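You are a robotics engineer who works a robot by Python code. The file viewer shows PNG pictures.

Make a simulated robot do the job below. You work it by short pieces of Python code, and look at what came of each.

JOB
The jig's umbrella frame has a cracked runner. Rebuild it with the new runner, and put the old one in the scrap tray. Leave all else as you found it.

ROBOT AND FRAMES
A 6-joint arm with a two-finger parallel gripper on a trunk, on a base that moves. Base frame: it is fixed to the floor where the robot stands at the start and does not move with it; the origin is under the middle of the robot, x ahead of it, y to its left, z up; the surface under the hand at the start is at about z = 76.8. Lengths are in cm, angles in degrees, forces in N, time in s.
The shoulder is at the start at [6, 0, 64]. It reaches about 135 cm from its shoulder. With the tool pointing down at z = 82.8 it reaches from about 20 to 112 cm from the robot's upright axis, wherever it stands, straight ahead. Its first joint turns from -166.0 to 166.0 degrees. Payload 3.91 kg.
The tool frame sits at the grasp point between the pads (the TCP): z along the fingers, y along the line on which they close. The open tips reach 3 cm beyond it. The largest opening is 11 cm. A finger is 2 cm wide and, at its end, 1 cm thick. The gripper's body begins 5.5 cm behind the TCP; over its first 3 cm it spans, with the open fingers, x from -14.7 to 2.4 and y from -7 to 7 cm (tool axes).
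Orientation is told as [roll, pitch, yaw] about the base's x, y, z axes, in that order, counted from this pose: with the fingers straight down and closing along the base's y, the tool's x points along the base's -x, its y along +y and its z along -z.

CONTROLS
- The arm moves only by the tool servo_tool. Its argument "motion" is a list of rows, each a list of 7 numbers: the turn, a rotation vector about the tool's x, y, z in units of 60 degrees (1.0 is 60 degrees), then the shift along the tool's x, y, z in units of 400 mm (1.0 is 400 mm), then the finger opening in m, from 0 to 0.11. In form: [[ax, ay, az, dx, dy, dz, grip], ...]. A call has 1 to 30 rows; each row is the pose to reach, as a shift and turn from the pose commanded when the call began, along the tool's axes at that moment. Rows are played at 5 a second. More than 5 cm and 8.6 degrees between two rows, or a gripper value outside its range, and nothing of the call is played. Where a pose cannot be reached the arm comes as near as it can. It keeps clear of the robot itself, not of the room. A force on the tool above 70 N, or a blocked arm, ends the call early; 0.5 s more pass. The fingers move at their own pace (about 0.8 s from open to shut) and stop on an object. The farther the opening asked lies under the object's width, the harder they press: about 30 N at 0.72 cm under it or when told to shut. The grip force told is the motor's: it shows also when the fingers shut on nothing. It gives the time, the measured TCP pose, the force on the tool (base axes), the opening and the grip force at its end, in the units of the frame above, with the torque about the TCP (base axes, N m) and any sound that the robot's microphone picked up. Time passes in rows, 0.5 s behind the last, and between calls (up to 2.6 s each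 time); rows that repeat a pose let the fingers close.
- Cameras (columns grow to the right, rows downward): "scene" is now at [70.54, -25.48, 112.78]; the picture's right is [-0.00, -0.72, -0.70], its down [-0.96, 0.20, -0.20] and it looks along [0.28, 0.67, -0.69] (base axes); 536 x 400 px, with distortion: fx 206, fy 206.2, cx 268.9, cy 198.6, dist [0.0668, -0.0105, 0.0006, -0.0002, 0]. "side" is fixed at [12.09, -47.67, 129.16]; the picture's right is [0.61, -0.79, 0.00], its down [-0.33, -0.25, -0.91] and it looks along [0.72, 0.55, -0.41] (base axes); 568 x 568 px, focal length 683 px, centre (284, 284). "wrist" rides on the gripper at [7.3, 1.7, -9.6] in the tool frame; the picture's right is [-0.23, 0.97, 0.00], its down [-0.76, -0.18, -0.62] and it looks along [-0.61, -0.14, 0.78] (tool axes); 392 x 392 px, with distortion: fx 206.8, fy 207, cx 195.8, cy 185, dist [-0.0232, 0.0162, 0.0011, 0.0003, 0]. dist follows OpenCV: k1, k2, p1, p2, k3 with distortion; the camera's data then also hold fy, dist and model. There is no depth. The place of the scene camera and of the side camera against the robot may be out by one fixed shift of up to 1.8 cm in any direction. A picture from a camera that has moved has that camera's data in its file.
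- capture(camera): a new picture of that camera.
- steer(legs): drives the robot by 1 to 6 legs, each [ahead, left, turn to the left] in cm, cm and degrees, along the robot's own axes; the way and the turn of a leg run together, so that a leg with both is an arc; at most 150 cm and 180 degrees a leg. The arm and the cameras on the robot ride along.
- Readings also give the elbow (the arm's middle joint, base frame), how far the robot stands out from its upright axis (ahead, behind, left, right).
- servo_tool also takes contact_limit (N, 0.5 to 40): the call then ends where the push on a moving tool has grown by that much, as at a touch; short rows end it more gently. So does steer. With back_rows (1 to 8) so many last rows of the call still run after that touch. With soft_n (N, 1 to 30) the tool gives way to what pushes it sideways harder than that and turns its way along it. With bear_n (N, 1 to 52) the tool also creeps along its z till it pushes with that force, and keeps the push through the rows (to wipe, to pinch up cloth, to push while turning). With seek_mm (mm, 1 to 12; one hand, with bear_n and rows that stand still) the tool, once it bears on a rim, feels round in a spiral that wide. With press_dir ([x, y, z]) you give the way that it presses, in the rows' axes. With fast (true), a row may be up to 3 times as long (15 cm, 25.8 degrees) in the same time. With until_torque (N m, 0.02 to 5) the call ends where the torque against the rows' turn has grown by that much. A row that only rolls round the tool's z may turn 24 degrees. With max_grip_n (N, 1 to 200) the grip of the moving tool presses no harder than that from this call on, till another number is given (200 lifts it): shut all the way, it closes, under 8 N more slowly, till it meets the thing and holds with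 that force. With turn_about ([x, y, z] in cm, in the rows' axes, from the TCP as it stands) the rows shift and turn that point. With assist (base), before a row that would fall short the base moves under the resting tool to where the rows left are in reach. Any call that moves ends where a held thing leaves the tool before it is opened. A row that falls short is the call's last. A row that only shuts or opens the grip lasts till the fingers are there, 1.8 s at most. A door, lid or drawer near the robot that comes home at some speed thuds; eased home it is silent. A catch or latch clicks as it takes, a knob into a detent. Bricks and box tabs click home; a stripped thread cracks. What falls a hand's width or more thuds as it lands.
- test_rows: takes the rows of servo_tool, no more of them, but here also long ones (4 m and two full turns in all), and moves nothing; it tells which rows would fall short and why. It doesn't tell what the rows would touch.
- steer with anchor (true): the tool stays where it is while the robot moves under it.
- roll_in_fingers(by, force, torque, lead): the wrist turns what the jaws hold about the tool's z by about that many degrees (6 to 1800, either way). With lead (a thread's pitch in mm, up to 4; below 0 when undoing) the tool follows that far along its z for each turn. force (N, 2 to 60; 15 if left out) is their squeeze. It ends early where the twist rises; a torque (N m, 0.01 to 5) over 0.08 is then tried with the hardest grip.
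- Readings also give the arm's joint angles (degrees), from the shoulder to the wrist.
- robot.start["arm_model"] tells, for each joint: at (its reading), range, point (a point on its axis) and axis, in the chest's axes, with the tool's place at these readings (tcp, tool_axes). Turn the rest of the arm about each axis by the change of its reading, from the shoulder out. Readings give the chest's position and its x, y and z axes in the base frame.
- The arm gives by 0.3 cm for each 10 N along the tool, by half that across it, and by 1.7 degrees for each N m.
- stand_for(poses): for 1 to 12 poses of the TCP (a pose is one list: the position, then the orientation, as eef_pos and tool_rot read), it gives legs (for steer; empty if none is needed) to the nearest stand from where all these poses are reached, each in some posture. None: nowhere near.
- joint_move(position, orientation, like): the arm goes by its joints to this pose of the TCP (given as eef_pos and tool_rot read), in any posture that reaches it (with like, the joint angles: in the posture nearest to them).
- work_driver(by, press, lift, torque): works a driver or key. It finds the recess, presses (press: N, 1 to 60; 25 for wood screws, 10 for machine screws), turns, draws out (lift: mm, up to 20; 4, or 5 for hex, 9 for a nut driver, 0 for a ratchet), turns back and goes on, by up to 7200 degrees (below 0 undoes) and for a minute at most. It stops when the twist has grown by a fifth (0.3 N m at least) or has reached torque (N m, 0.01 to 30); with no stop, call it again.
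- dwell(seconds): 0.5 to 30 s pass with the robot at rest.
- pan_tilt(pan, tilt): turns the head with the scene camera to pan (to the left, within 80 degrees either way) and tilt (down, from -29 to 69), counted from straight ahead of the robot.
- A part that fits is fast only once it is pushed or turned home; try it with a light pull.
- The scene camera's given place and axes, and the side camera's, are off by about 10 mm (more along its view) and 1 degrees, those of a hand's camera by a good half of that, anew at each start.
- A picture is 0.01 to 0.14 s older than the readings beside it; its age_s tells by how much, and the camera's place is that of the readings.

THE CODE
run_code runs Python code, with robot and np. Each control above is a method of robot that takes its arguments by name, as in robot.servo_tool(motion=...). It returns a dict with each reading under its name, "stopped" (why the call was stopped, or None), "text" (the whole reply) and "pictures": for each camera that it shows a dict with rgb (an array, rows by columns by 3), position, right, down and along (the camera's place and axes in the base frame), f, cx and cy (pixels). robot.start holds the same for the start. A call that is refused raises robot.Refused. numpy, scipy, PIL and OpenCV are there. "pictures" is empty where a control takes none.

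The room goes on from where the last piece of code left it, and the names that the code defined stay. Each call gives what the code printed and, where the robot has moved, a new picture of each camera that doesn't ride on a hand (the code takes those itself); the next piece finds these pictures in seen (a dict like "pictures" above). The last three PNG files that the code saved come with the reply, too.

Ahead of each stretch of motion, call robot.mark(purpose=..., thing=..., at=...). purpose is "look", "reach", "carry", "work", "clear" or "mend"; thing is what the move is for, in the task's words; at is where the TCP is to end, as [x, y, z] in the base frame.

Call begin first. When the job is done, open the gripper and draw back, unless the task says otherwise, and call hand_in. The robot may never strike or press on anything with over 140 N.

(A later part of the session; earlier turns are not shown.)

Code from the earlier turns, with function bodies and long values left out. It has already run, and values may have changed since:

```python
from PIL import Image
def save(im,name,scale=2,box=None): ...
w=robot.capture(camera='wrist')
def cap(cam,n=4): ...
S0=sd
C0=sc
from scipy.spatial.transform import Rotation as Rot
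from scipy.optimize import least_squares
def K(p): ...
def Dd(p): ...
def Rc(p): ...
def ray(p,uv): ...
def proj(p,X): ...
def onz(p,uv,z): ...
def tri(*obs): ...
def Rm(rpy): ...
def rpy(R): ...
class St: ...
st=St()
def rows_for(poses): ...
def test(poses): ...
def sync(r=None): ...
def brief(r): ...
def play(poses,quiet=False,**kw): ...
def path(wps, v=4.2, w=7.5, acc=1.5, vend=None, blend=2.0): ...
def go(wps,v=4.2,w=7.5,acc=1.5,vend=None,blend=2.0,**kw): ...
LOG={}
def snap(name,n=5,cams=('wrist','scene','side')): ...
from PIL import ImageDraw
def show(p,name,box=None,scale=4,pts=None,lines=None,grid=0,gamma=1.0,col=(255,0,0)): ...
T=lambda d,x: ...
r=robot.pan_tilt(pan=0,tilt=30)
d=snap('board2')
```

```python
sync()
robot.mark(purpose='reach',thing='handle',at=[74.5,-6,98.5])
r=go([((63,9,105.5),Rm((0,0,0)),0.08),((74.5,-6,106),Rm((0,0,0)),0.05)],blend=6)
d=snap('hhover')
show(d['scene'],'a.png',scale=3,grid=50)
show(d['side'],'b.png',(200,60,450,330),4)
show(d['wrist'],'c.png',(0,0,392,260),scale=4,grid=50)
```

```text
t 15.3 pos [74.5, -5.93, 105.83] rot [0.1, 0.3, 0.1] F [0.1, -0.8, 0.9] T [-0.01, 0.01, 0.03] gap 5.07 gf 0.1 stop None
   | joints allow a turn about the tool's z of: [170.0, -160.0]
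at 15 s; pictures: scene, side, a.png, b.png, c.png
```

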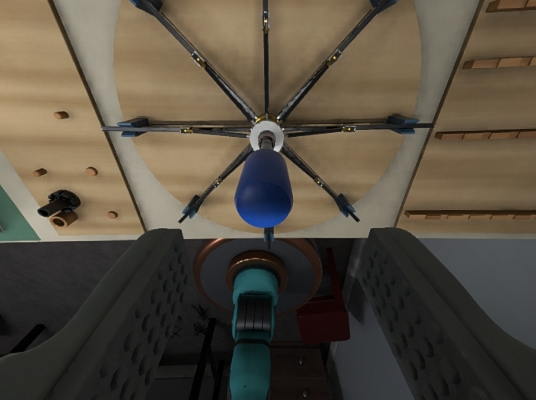

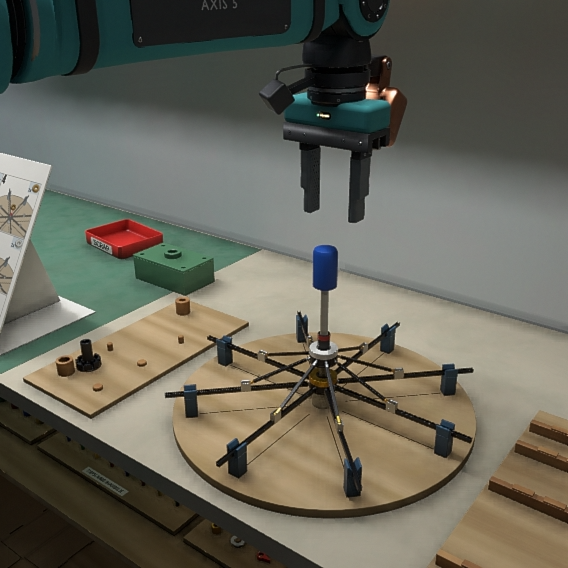

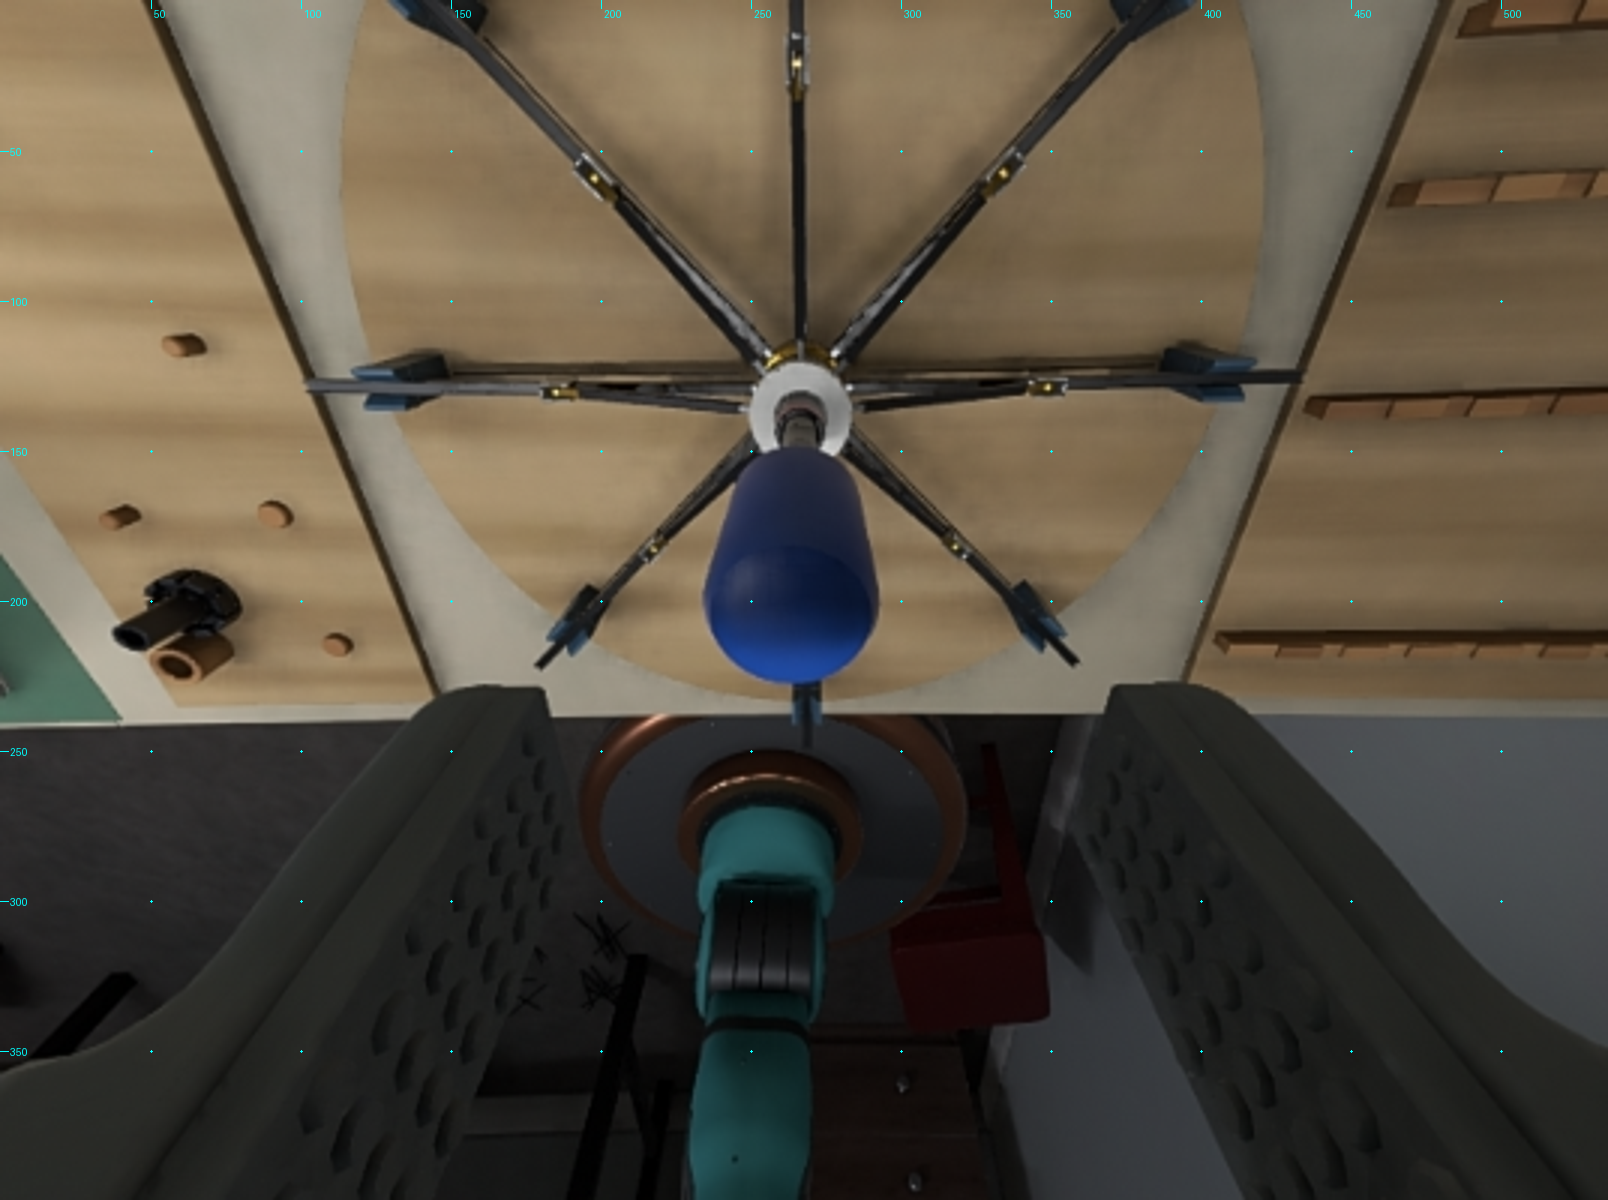

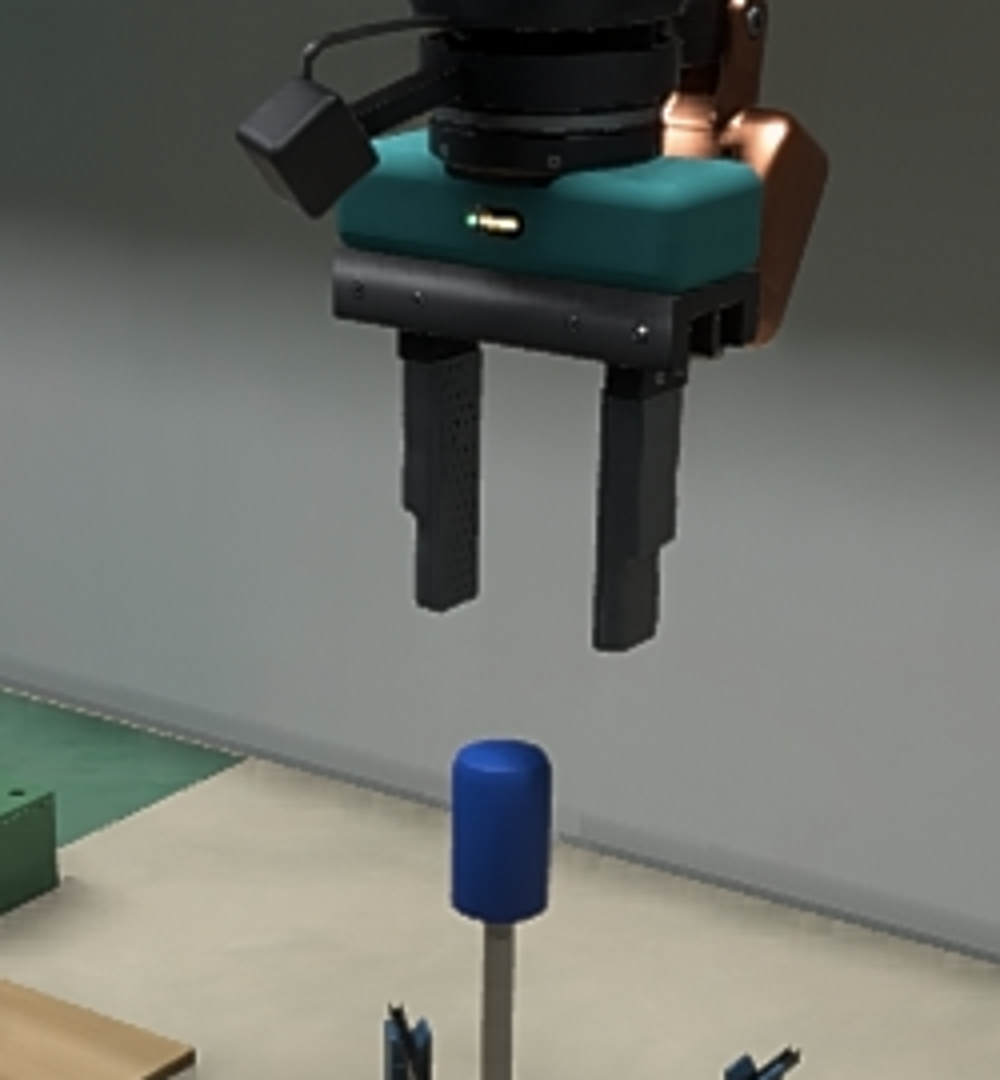

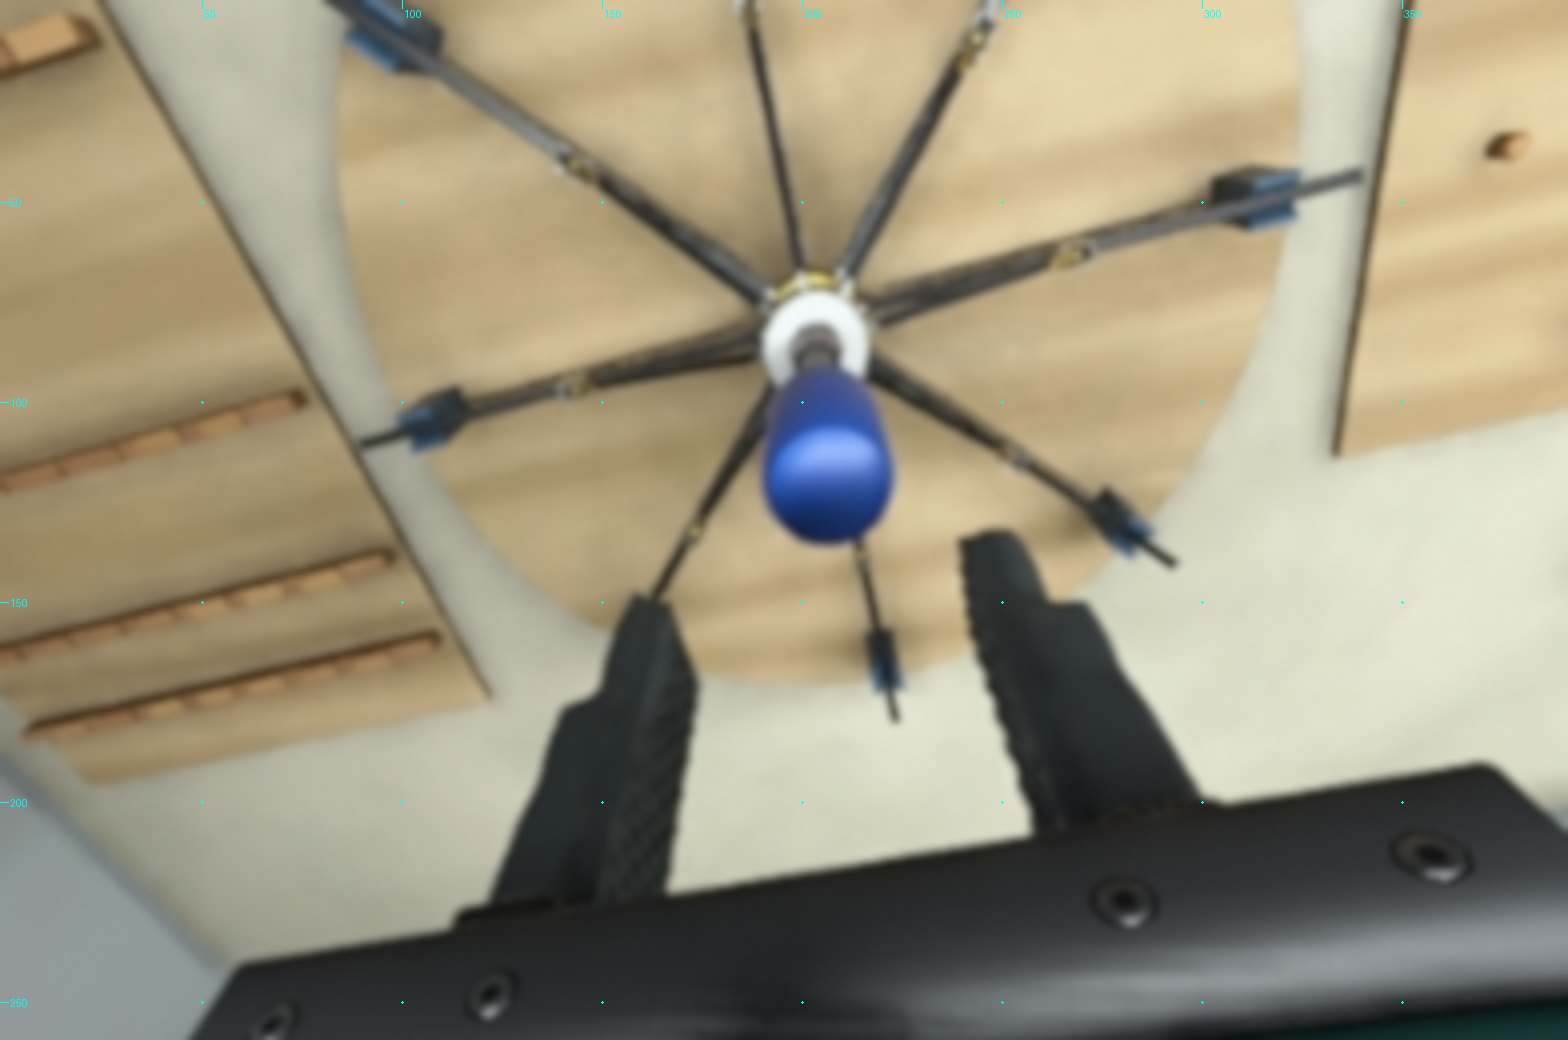

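```python
LOG['start']={'scene':C0,'side':S0,'wrist':w['pictures']['wrist'],'p':np.array(robot.start['eef_pos']),'R':Rm(robot.start['tool_rot']),'gap':10.98}
np.set_printoptions(precision=3)
for n,d in LOG.items():
    print(n,'scene',d['R'].T@(d['scene']['position']-d['p']),'wrist',d['R'].T@(d['wrist']['position']-d['p']),Rot.from_matrix(Rc(d['wrist'])@d['R']).as_rotvec(degrees=True))
show(LOG['start']['side'],'a.png',(10,280,290,440),5.5,grid=20)
show(LOG['start']['side'],'b.png',(150,295,500,525),4.5,grid=20)
show(LOG['start']['scene'],'c.png',(195,100,500,400),4.5,grid=20)
```

```text
card scene [-14.634   0.136  -2.099] wrist [ 7.276  1.853 -9.58 ] [ 27.417  34.565 -98.786]
board scene [-14.8     0.041  -1.94 ] wrist [ 7.227  1.696 -9.484] [ 27.397  34.529 -98.82 ]
board2 scene [-4.63   0.034 -0.98 ] wrist [ 7.227  1.689 -9.477] [ 27.434  34.543 -98.841]
hhover scene [-4.544  0.014 -1.144] wrist [ 7.237  1.609 -9.519] [ 27.472  34.683 -98.687]
start scene [-14.36   7.54  -5.09] wrist [ 7.29  1.4  -9.49] [ 27.379  34.47  -98.798]
at 15 s; pictures: a.png, b.png, c.png
```

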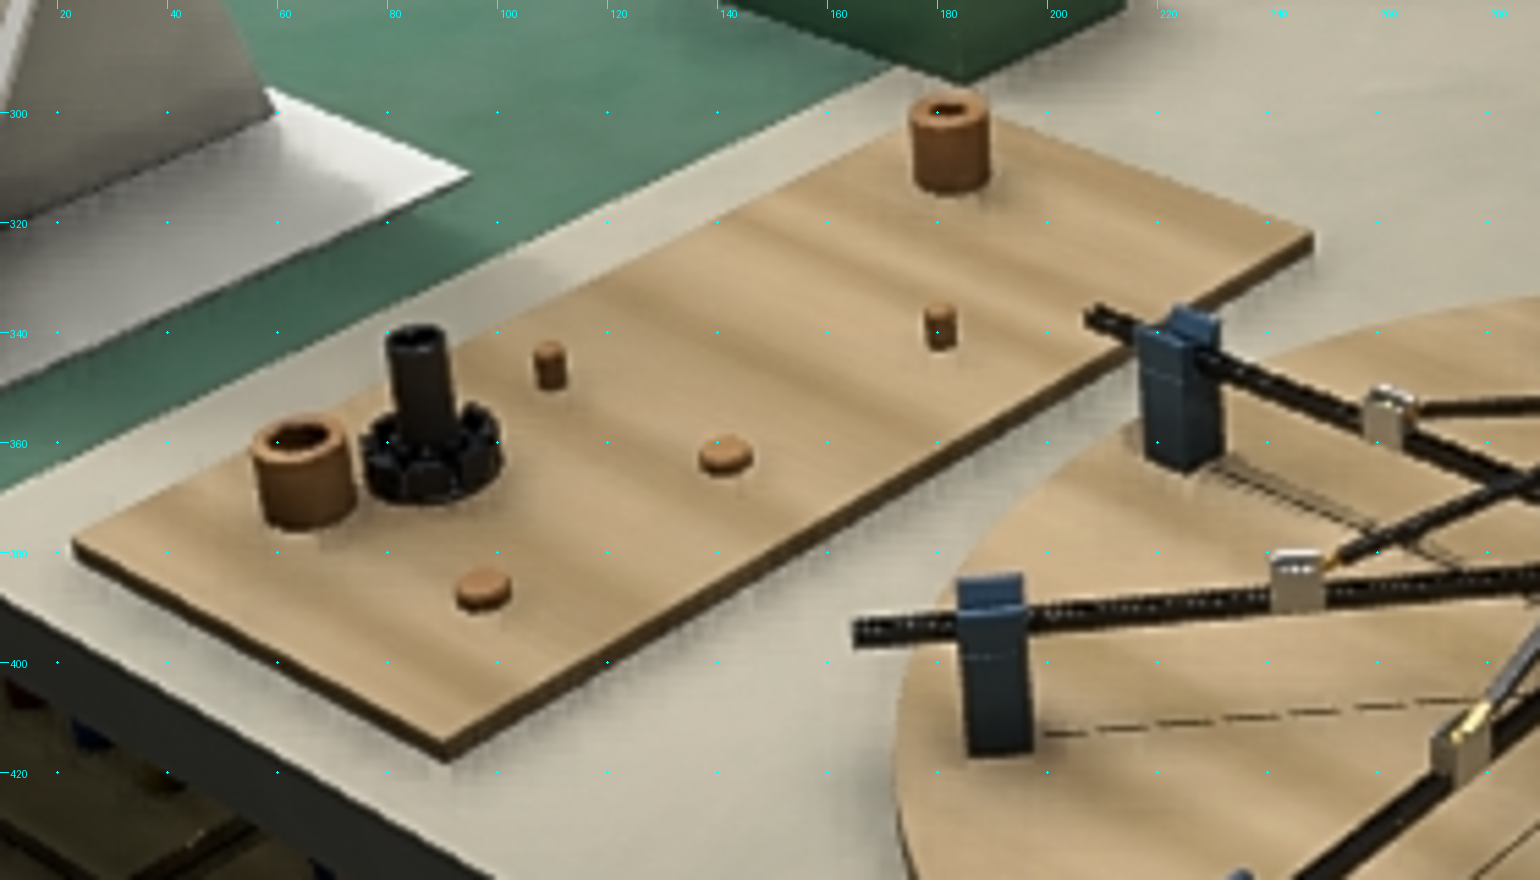

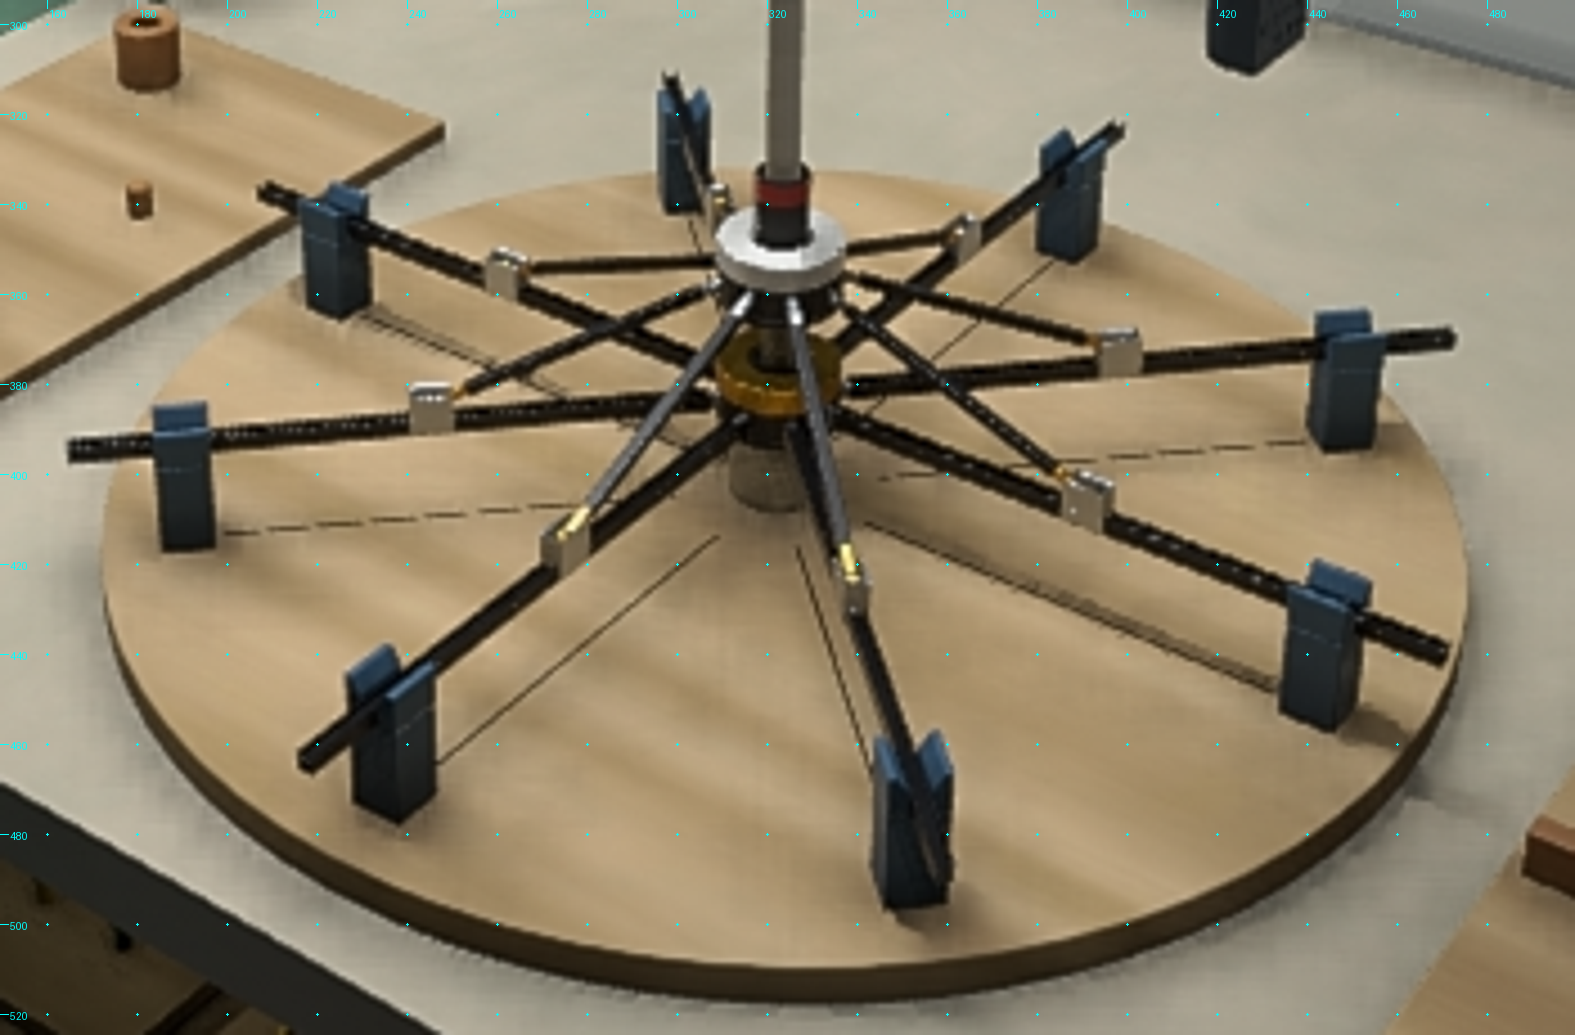

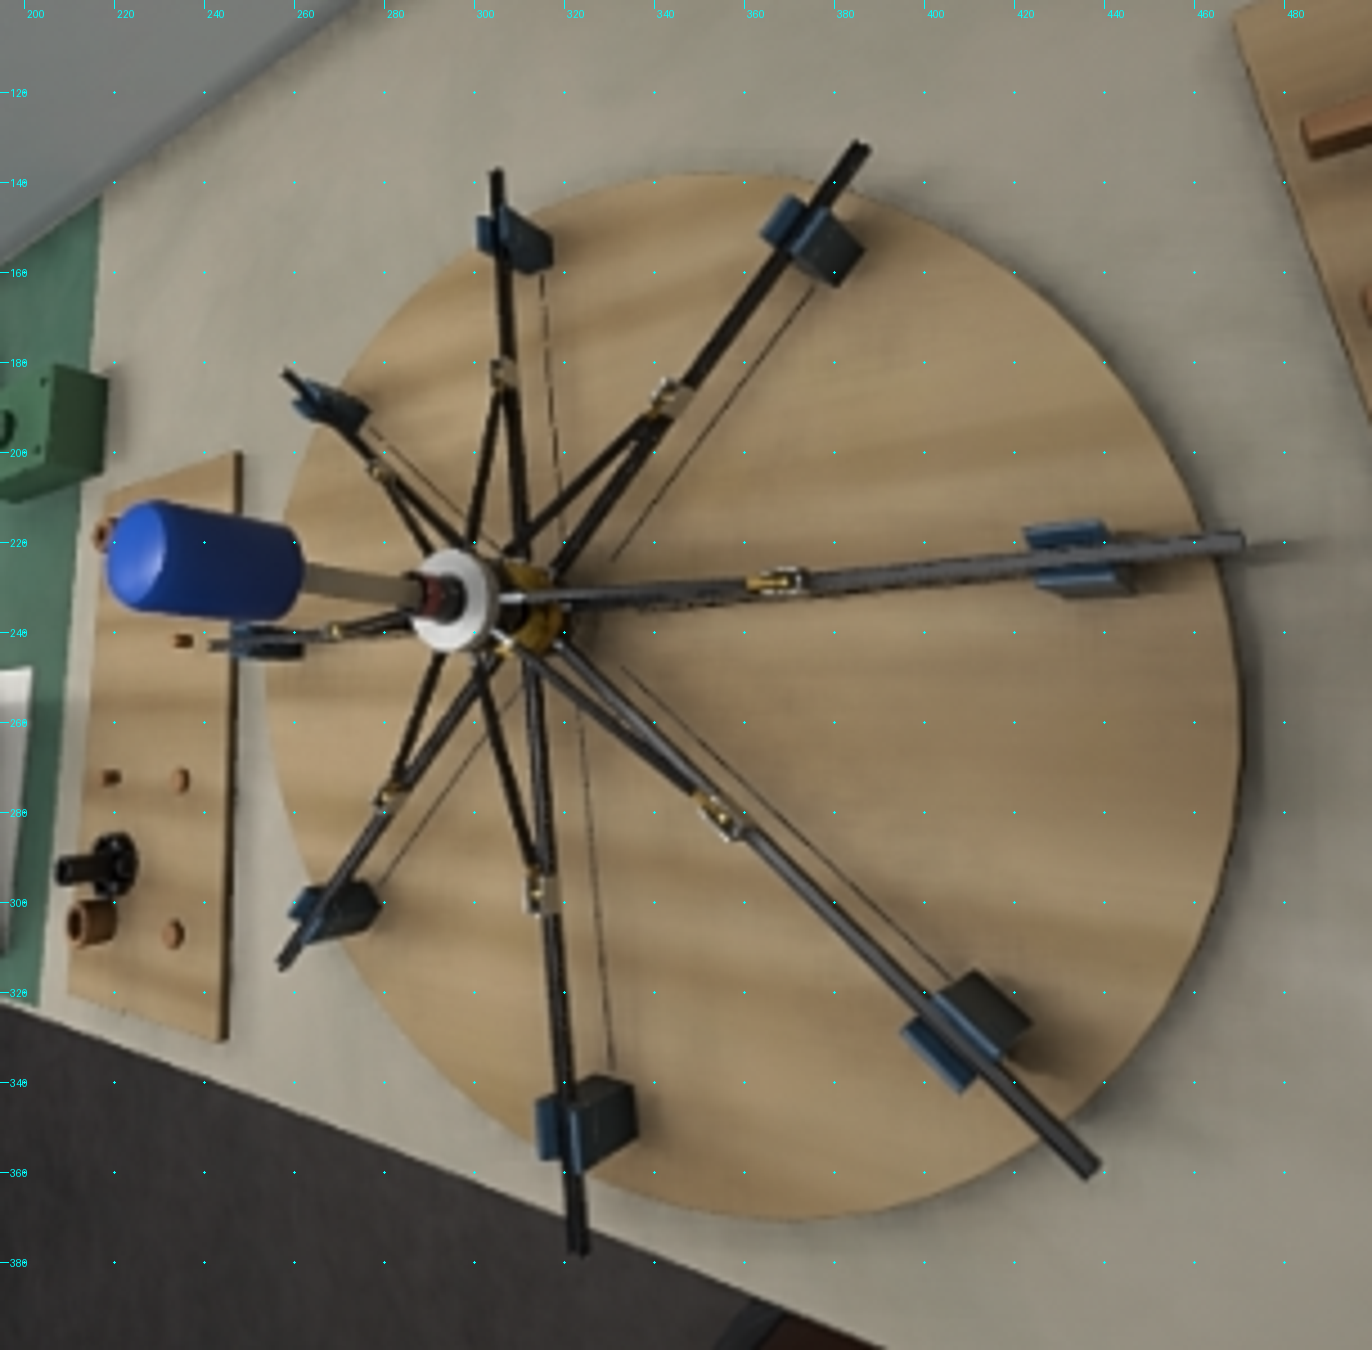

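```python
OBS=[]
def add(view,cam,scale,org,dct,sig=0.6):
    for k,(X,Y) in dct.items(): OBS.append((view,cam,k,np.array([org[0]+X/scale-0.5,org[1]+Y/scale-0.5]),sig))
add('start','side',5.5,(10,280),dict(B2=(73,540),B1=(445,742),B3=(1313,233),P6=(301,438),NR=(415,338),P3=(549,349),P1=(483,585),P2=(725,450),P4=(940,311),P5=(948,108)),0.4)
add('start','side',4.5,(150,295),dict(T2=(260,190),T3=(68,450),T4=(305,763),T5=(943,872),T6=(1445,657),T7=(1454,338),T0=(1121,129),T1=(670,77)),0.5)
add('start','scene',4.5,(195,100),dict(T0=(496,171),T7=(862,145),T6=(1244,541),T5=(1093,1172),T4=(578,1254),T3=(281,968),T2=(210,645),T1=(286,372),B3=(236,452),B1=(221,1040),B2=(68,992),P1=(171,934),P2=(179,780),P3=(106,778),P4=(177,640),P6=(77,925),NR=(62,872),RK1=(1234,24)))
add('board','scene',3,(0,0),dict(B4=(528,354),B3=(868,352),P5=(592,398),P4=(777,595),P3=(558,831),P2=(776,826),P1=(773,1130),NR=(526,1052),T2=(983,593),T1=(1107,240),T0=(1459,103),T3=(1313,1172)))
add('board2','scene',3,(0,0),dict(B2=(449,386),B1=(888,385),P1=(766,231),P6=(503,229),NR=(478,57),T3=(1287,180)))
add('board','wrist',2.5,(0,0),dict(B1=(465,248),B2=(728,182),P1=(543,308),P2=(564,416),P3=(668,399),P4=(580,501),P6=(667,290),NR=(660,360),T2=(493,538),T4=(77,358)),0.8)
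add('start','wrist',2.5,(0,0),dict(T5=(707,210),T6=(637,404),RK2=(562,155),RK3=(211,254),RK1=(612,515)),0.8)
add('hhover','scene',3,(0,0),dict(P4=(176,345),P3=(112,520),P2=(272,514),P1=(336,645),NR=(130,637),P6=(175,665),T2=(306,386),T6=(1302,377),T3=(538,666),T5=(1077,663),T4=(807,746)))
add('hhover','wrist',4,(0,0),dict(P4=(1515,145),T2=(1361,176),T1=(1175,565),T0=(896,721),T6=(360,444),B3=(1338,456),RK1=(491,698),RK4=(97,785)),0.7)
add('card','scene',3,(0,0),dict(P4=(1434,633),P3=(1425,742),B3=(1340,547),T1=(1483,485)),1.0)
FO=[]
def addf(view,cam,scale,org,lst,sig=1.0):
    for (sx,sy,oy),(X,Y) in lst: FO.append((view,cam,(sx,sy,oy),np.array([org[0]+X/scale-0.5,org[1]+Y/scale-0.5]),sig))
addf('board2','scene',3,(0,0),[((-1,1,0),(200,697)),((1,1,0),(290,835)),((-1,-1,0),(1462,690)),((1,-1,0),(1370,835))],1.5)
addf('hhover','scene',3,(0,0),[((-1,1,0),(543,688)),((-1,-1,0),(1112,686))],1.5)
addf('board2','wrist',2.5,(0,0),[((1,1,0),(711,317)),((-1,1,0),(712,373)),((1,-1,0),(326,399)),((-1,-1,0),(348,443))],1.2)
addf('hhover','wrist',4,(0,0),[((1,1,0),(960,540)),((1,-1,0),(665,597)),((-1,-1,0),(698,682))],1.2)
addf('board','side',6,(0,100),[((-1,1,0),(214,1040)),((1,1,0),(135,1069)),((1,-1,1),(505,1222)),((-1,-1,1),(582,1190))],1.0)
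addf('hhover','side',4,(200,60),[((-1,1,0),(478,597)),((1,1,0),(441,612)),((1,-1,1),(623,652)),((-1,-1,1),(657,635))],1.0)
def pj(c,pos,R,X):
    q=(np.atleast_2d(X)-pos)@R.T; x=q[:,0]/q[:,2]; y=q[:,1]/q[:,2]; k1,k2,p1,p2,k3=Dd(c); r2=x*x+y*y; s=1+k1*r2+k2*r2*r2
    xd=x*s+2*p1*x*y+p2*(r2+2*x*x); yd=y*s+p1*(r2+2*y*y)+2*p2*x*y
    return np.c_[c['f']*xd+c['cx'],c.get('fy',c['f'])*yd+c['cy']]
rv=lambda v:Rot.from_rotvec(np.radians(v)).as_matrix()
def ba(mode,sp=0.1,sr=0.1):
    views=sorted({(o[0],o[1]) for o in OBS+FO if o[1]!='side'}); names=sorted({o[2] for o in OBS})
    X0={}
    for n in names:
        ob=[(LOG[o[0]][o[1]],o[3]) for o in OBS if o[2]==n]
        X0[n]=tri(*ob)[0] if len(ob)>1 else onz(*ob[0],77.4)
    nv=len(views); RC={(v,c):Rc(LOG[v][c]) for v in LOG for c in ('scene','wrist','side')}
    def unpack(x):
        E={'scene':x[0:6],'wrist':x[6:12],'side':x[12:18]}; W=x[18:21]; f=x[21:24]; V=x[24:24+6*nv].reshape(nv,6); X=x[24+6*nv:].reshape(-1,3)
        return E,W,f,V,dict(zip(names,X))
    def cam(v,c,E,W,V):
        p=LOG[v][c]; R=RC[v,c]; pos=np.array(p['position'],float)
        if mode=='A' and c=='wrist': pos=LOG[v]['p']+LOG[v]['R']@np.array([7.25,1.7,-9.52])
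        pos=pos+R.T@E[c][:3]+(W if c=='scene' else 0); R=rv(E[c][3:])@R
        if c!='side':
            e=V[views.index((v,c))]; pos=pos+e[:3]; R=R@rv(e[3:])
        return p,pos,R
    def res(x,det=False):
        E,W,f,V,X=unpack(x); C={k:cam(*k,E,W,V) for k in {(o[0],o[1]) for o in OBS+FO}}; r=[]
        for v,c,n,uv,s in OBS: r.append((pj(*C[v,c],X[n])[0]-uv)/s)
        for v,c,(sx,sy,oy),uv,s in FO: r.append((pj(*C[v,c],T(LOG[v],[sx*f[0],sy*(LOG[v]['gap']/2+f[2]+oy),f[1]]))[0]-uv)/s)
        if det: return np.array(r),C
        return np.r_[np.ravel(r),x[:18]/1.5,W/0.5,(f-[1,3,0])/[.1,.05,.05],(V/[sp,sp,sp,sr,sr,sr]).ravel(),[(X[k][2]-X['B1'][2])/0.05 for k in ('B2','B3','B4','RK4','RK3')]]
    x0=np.r_[np.zeros(21),1,3,0,np.zeros(6*nv),np.ravel([X0[n] for n in names])]
    s=least_squares(res,x0,loss='soft_l1',f_scale=2); E,W,f,V,X=unpack(s.x); r,C=res(s.x,True)
    print(mode,'cost',s.cost,'E',E,'W',W,'f',f)
    for k,v in zip(views,V): print(k,v)
    for o,e in zip(OBS+FO,r):
        if np.linalg.norm(e)>2.2: print('  out',o[:3],e*o[4])
    return E,W,X,C
E,W,X,C=ba('A'); E,W,X,C=ba('B')
for k,v in X.items(): print(k,v)
```

```text
A cost 32.38869192767662 E {'scene': array([ 0.005,  0.813, -1.49 , -0.32 ,  0.056, -0.287]), 'wrist': array([-0.461,  0.692, -0.751, -1.198,  0.772, -0.069]), 'side': array([-0.294,  0.424,  0.057,  0.422,  0.42 , -0.426])} W [-0.153  0.165 -1.153] f [0.912 2.993 0.079]
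('board', 'scene') [-0.029  0.05  -0.011 -0.005 -0.032  0.024]
('board', 'wrist') [ 0.008  0.04   0.076 -0.032  0.032  0.006]
('board2', 'scene') [-0.003 -0.028  0.065  0.056  0.068 -0.017]
('board2', 'wrist') [-0.021 -0.03  -0.072  0.014 -0.012 -0.011]
('card', 'scene') [-0.021  0.001 -0.004  0.002 -0.005 -0.003]
('hhover', 'scene') [ 0.025 -0.016 -0.074 -0.047 -0.049 -0.055]
('hhover', 'wrist') [-0.028  0.026  0.002 -0.002 -0.041 -0.01 ]
('start', 'scene') [ 0.022  0.001 -0.009 -0.054 -0.001  0.032]
('start', 'wrist') [ 0.041 -0.038 -0.002  0.021  0.015  0.018]
B cost 32.754288225349825 E {'scene': array([-0.028,  0.821, -1.504, -0.341,  0.069, -0.272]), 'wrist': array([-0.416,  0.672, -0.81 , -1.154,  0.722, -0.093]), 'side': array([-0.288,  0.486,  0.002,  0.38 ,  0.417, -0.426])} W [-0.145  0.133 -1.161] f [0.913 2.993 0.084]
('board', 'scene') [-0.022  0.058 -0.006 -0.009 -0.03   0.026]
('board', 'wrist') [ 0.001 -0.002  0.073 -0.008  0.027  0.017]
('board2', 'scene') [-0.01  -0.03   0.063  0.049  0.062 -0.017]
('board2', 'wrist') [-0.02  -0.074 -0.065  0.025 -0.011 -0.006]
('card', 'scene') [-0.018  0.005 -0.007 -0.001 -0.006 -0.007]
('hhover', 'scene') [ 0.024 -0.018 -0.071 -0.037 -0.043 -0.058]
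('hhover', 'wrist') [-0.024  0.041 -0.017  0.011 -0.042 -0.006]
('start', 'scene') [ 0.021 -0.008 -0.011 -0.049 -0.     0.031]
('start', 'wrist') [ 0.044  0.03   0.014 -0.027  0.021 -0.004]
B1 [54.047 17.412 76.612]
B2 [53.927 32.344 76.608]
B3 [85.848 17.654 76.607]
B4 [85.825 32.526 76.612]
NR [61.51  27.314 80.804]
P1 [58.46  21.4   77.108]
P2 [66.422 21.463 77.122]
P3 [66.363 28.421 77.773]
P4 [74.382 21.5   77.693]
P5 [81.802 28.547 79.099]
P6 [58.421 28.428 78.854]
RK1 [ 89.632 -28.408  76.242]
RK2 [ 56.006 -27.606  64.847]
RK3 [ 54.566 -56.243  76.612]
RK4 [ 89.801 -55.929  76.612]
T0 [93.756 -5.364 80.29 ]
T1 [87.743  8.875 80.307]
T2 [73.476 14.722 80.396]
T3 [59.242  8.647 80.424]
T4 [53.476 -5.657 80.445]
T5 [ 59.433 -19.858  80.432]
T6 [ 73.715 -25.658  80.353]
T7 [ 88.089 -19.585  80.227]
at 15 s; pictures: none, as the robot has not moved
```

```python
FREE={('start','scene'),('card','scene'),('board','scene')}
d=LOG['board2']
M0={}
for c in ('scene','wrist'):
    p,pos,R=C['board2',c]; M0[c]=(d['R'].T@(pos-d['p']),R@d['R'])
p,pos,R=C['start','side']; M0['side']=(pos,R)
for k in FREE: M0[k]=(C[k][1],C[k][2])
print(M0['scene'],M0['wrist'])
MT=dict(M0); VE={}
def toolpose(v,e=None):
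    d=LOG[v]; e=VE.get(v,np.zeros(6)) if e is None else e
    return d['p']+e[:3], rv(e[3:])@d['R']
def campose(v,c,M=None,e=None):
    M=M or MT
    if c=='side': return M['side']
    if (v,c) in FREE: return M[v,c]
    p,R=toolpose(v,e); return p+R@M[c][0], M[c][1]@R.T
def cam(v,c):
    pos,R=campose(v,c); q=dict(LOG[v][c]); q['position']=pos; q['right'],q['down'],q['along']=R; return q
def circ(c,r,n=48,ax=None):
    a=np.linspace(0,2*np.pi,n+1); P=np.c_[r*np.cos(a),r*np.sin(a),0*a]
    return np.array(c,float)+(P if ax is None else P@ax.T)
A=np.array([73.616,-5.485])
L=[circ([*A,z],r) for z,r in [(94.1,1.3),(98.3,1.3),(98.7,0.95),(85.2,1.65),(84.5,1.65),(87.4,0.68)]]
show(cam('hhover','scene'),'a.png',(215,100,315,240),8,lines=L,grid=10,gamma=0.7)
show(cam('hhover','wrist'),'b.png',(170,55,245,145),10,lines=L,grid=10)
show(cam('hhover','side'),'c.png',(280,235,370,415),7,lines=L,grid=10)
```

```text
(array([-4.518,  0.158, -1.595]), array([[ 0.005, -1.   ,  0.001],
       [ 0.869,  0.004, -0.494],
       [ 0.494,  0.003,  0.869]])) (array([  7.322,   1.205, -10.464]), array([[-0.237,  0.971,  0.009],
       [-0.773, -0.183, -0.607],
       [-0.588, -0.151,  0.794]]))
at 15 s; pictures: a.png, b.png, c.png
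```

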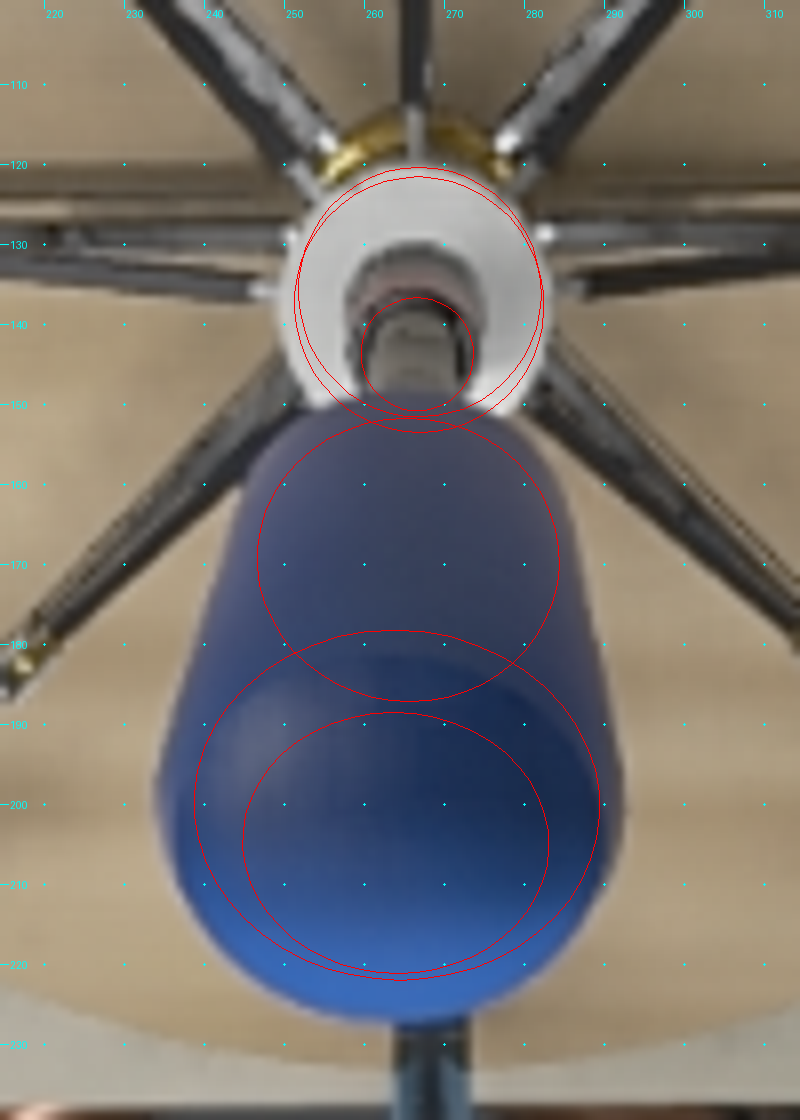

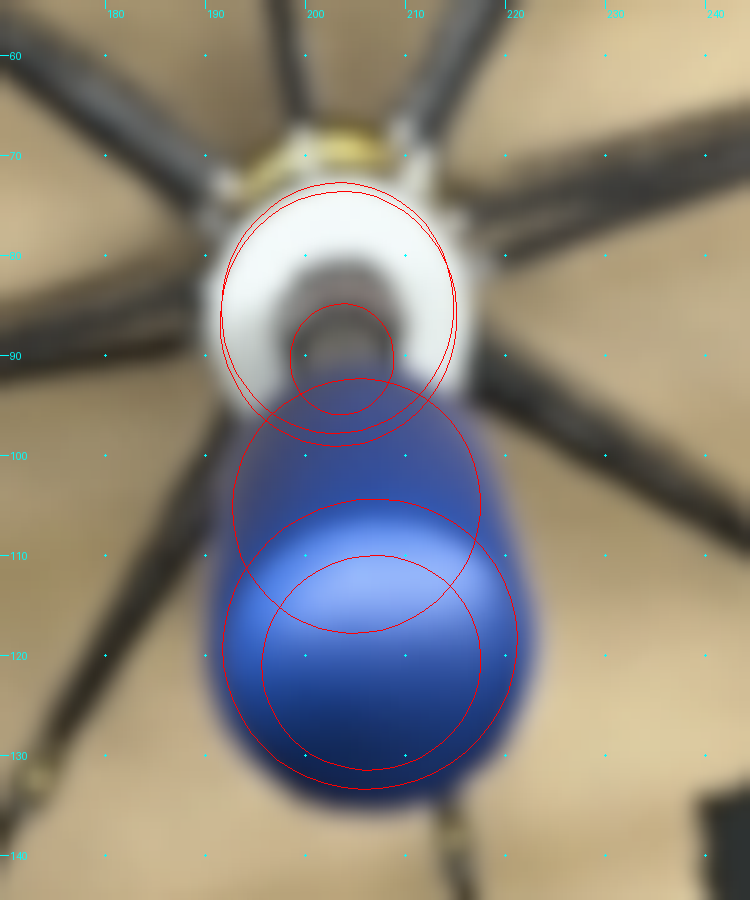

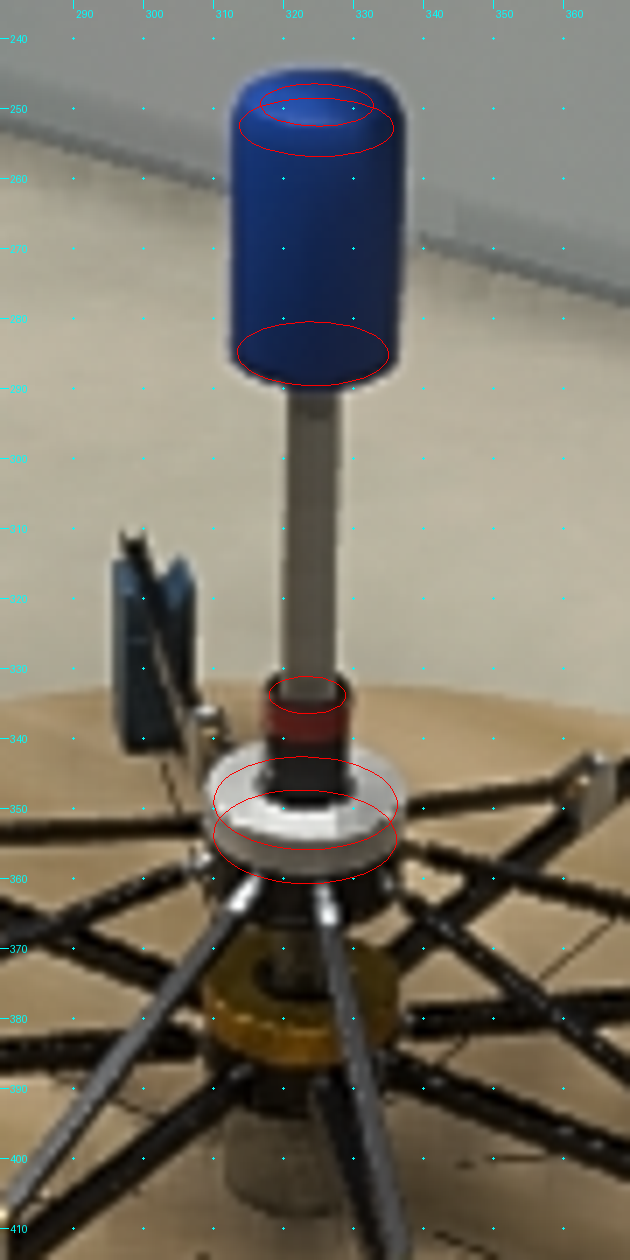

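```python
sync()
YAW=0.38
Rv=Rm((0,0,YAW))
r=go([((*A,102.5),Rv,0.05),((*A,98.0),Rv,0.045)],v=2.5,acc=0.8)
r=play([(st.p,st.R,0.0)]*2)
r=robot.dwell(seconds=0.5); brief(r); st.last=r
d=snap('hgrip')
L=[circ([*A,z],r) for z,r in [(94.1,1.5),(98.4,1.5),(85.3,1.8),(87.4,0.75)]]
show(cam('hgrip','scene'),'a.png',scale=2.5,lines=L,gamma=0.7)
show(cam('hgrip','wrist'),'b.png',(80,0,330,250),scale=3,lines=L)
```

```text
t 17.2 pos [73.75, -5.77, 98.13] rot [-0.3, -0.1, 0.1] F [-0.3, 0.8, 1.0] T [0.02, 0.02, -0.02] gap 4.52 gf 0.2 stop None
   | joints allow a turn about the tool's z of: [170.0, -160.0]
t 17.9 pos [73.75, -5.79, 98.12] rot [-0.2, -0.1, 0.1] F [0.9, 0.3, 0.4] T [0.03, 0.02, 0.0] gap 2.88 gf 29.9 stop None
   | mean force: [-0.05, 0.19, 0.29]
   | joints allow a turn about the tool's z of: [170.0, -160.0]
t 18.4 pos [73.75, -5.79, 98.12] rot [-0.2, -0.1, 0.1] F [0.3, 0.6, 0.1] T [0.04, 0.01, 0.02] gap 2.88 gf 30.1 stop None
   | mean force: [0.19, 0.94, 0.85]
at 18 s; pictures: scene, side, a.png, b.png
```

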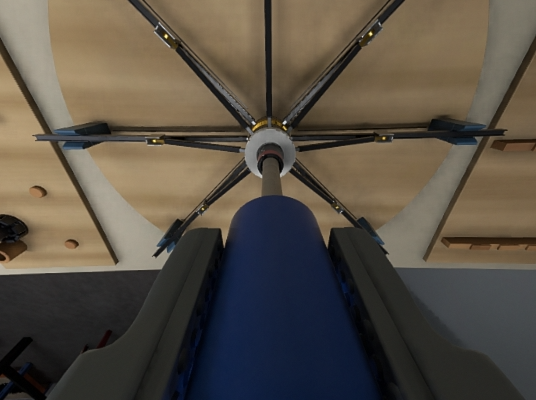

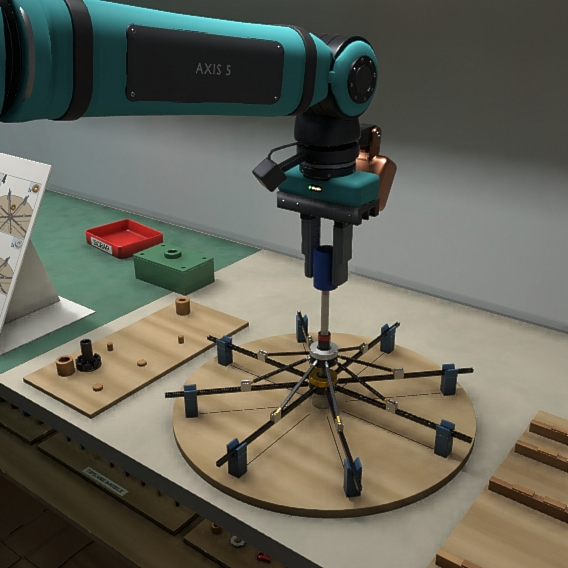

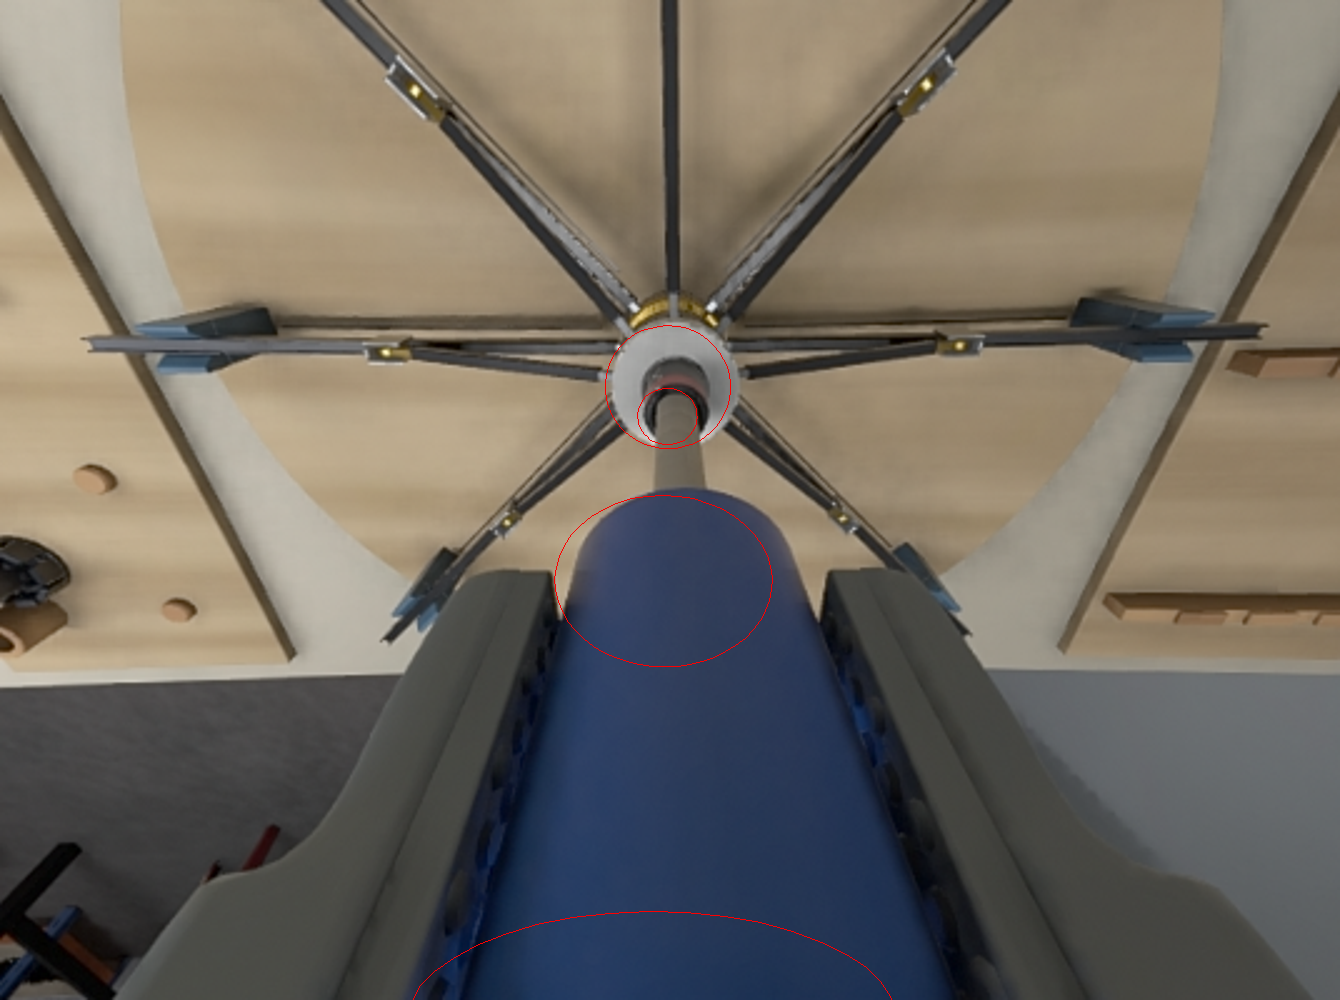

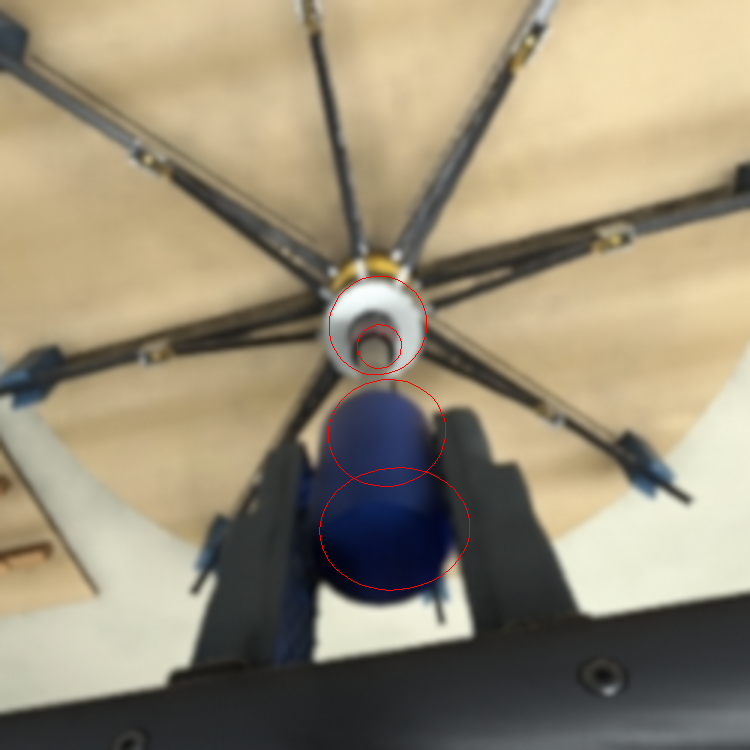

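```python
def line(dp,n,g=None,R=None):
    dp=np.array(dp,float); return [(st.p+dp*(i+1)/n,st.R if R is None else R,st.g if g is None else g) for i in range(n)]
LOG['hgrip']['cmd']=(st.p.copy(),st.R.copy())
robot.mark(purpose='work',thing='handle (pull it off the shaft)',at=[*A,103.5])
r=play(line((0,0,1.2),8),contact_limit=30)
d=snap('hpull',3)
show(d['side'],'a.png',(260,200,400,420),5)
show(d['scene'],'b.png',scale=2.5,gamma=0.7)
```

```text
t 20.7 pos [73.75, -5.48, 99.31] rot [-0.5, -0.1, 0.2] F [0.6, -1.3, -2.7] T [-0.06, -0.01, -0.01] gap 2.88 gf 29.7 stop None
   | joints allow a turn about the tool's z of: [170.0, -160.0]
at 21 s; pictures: scene, side, a.png, b.png
```

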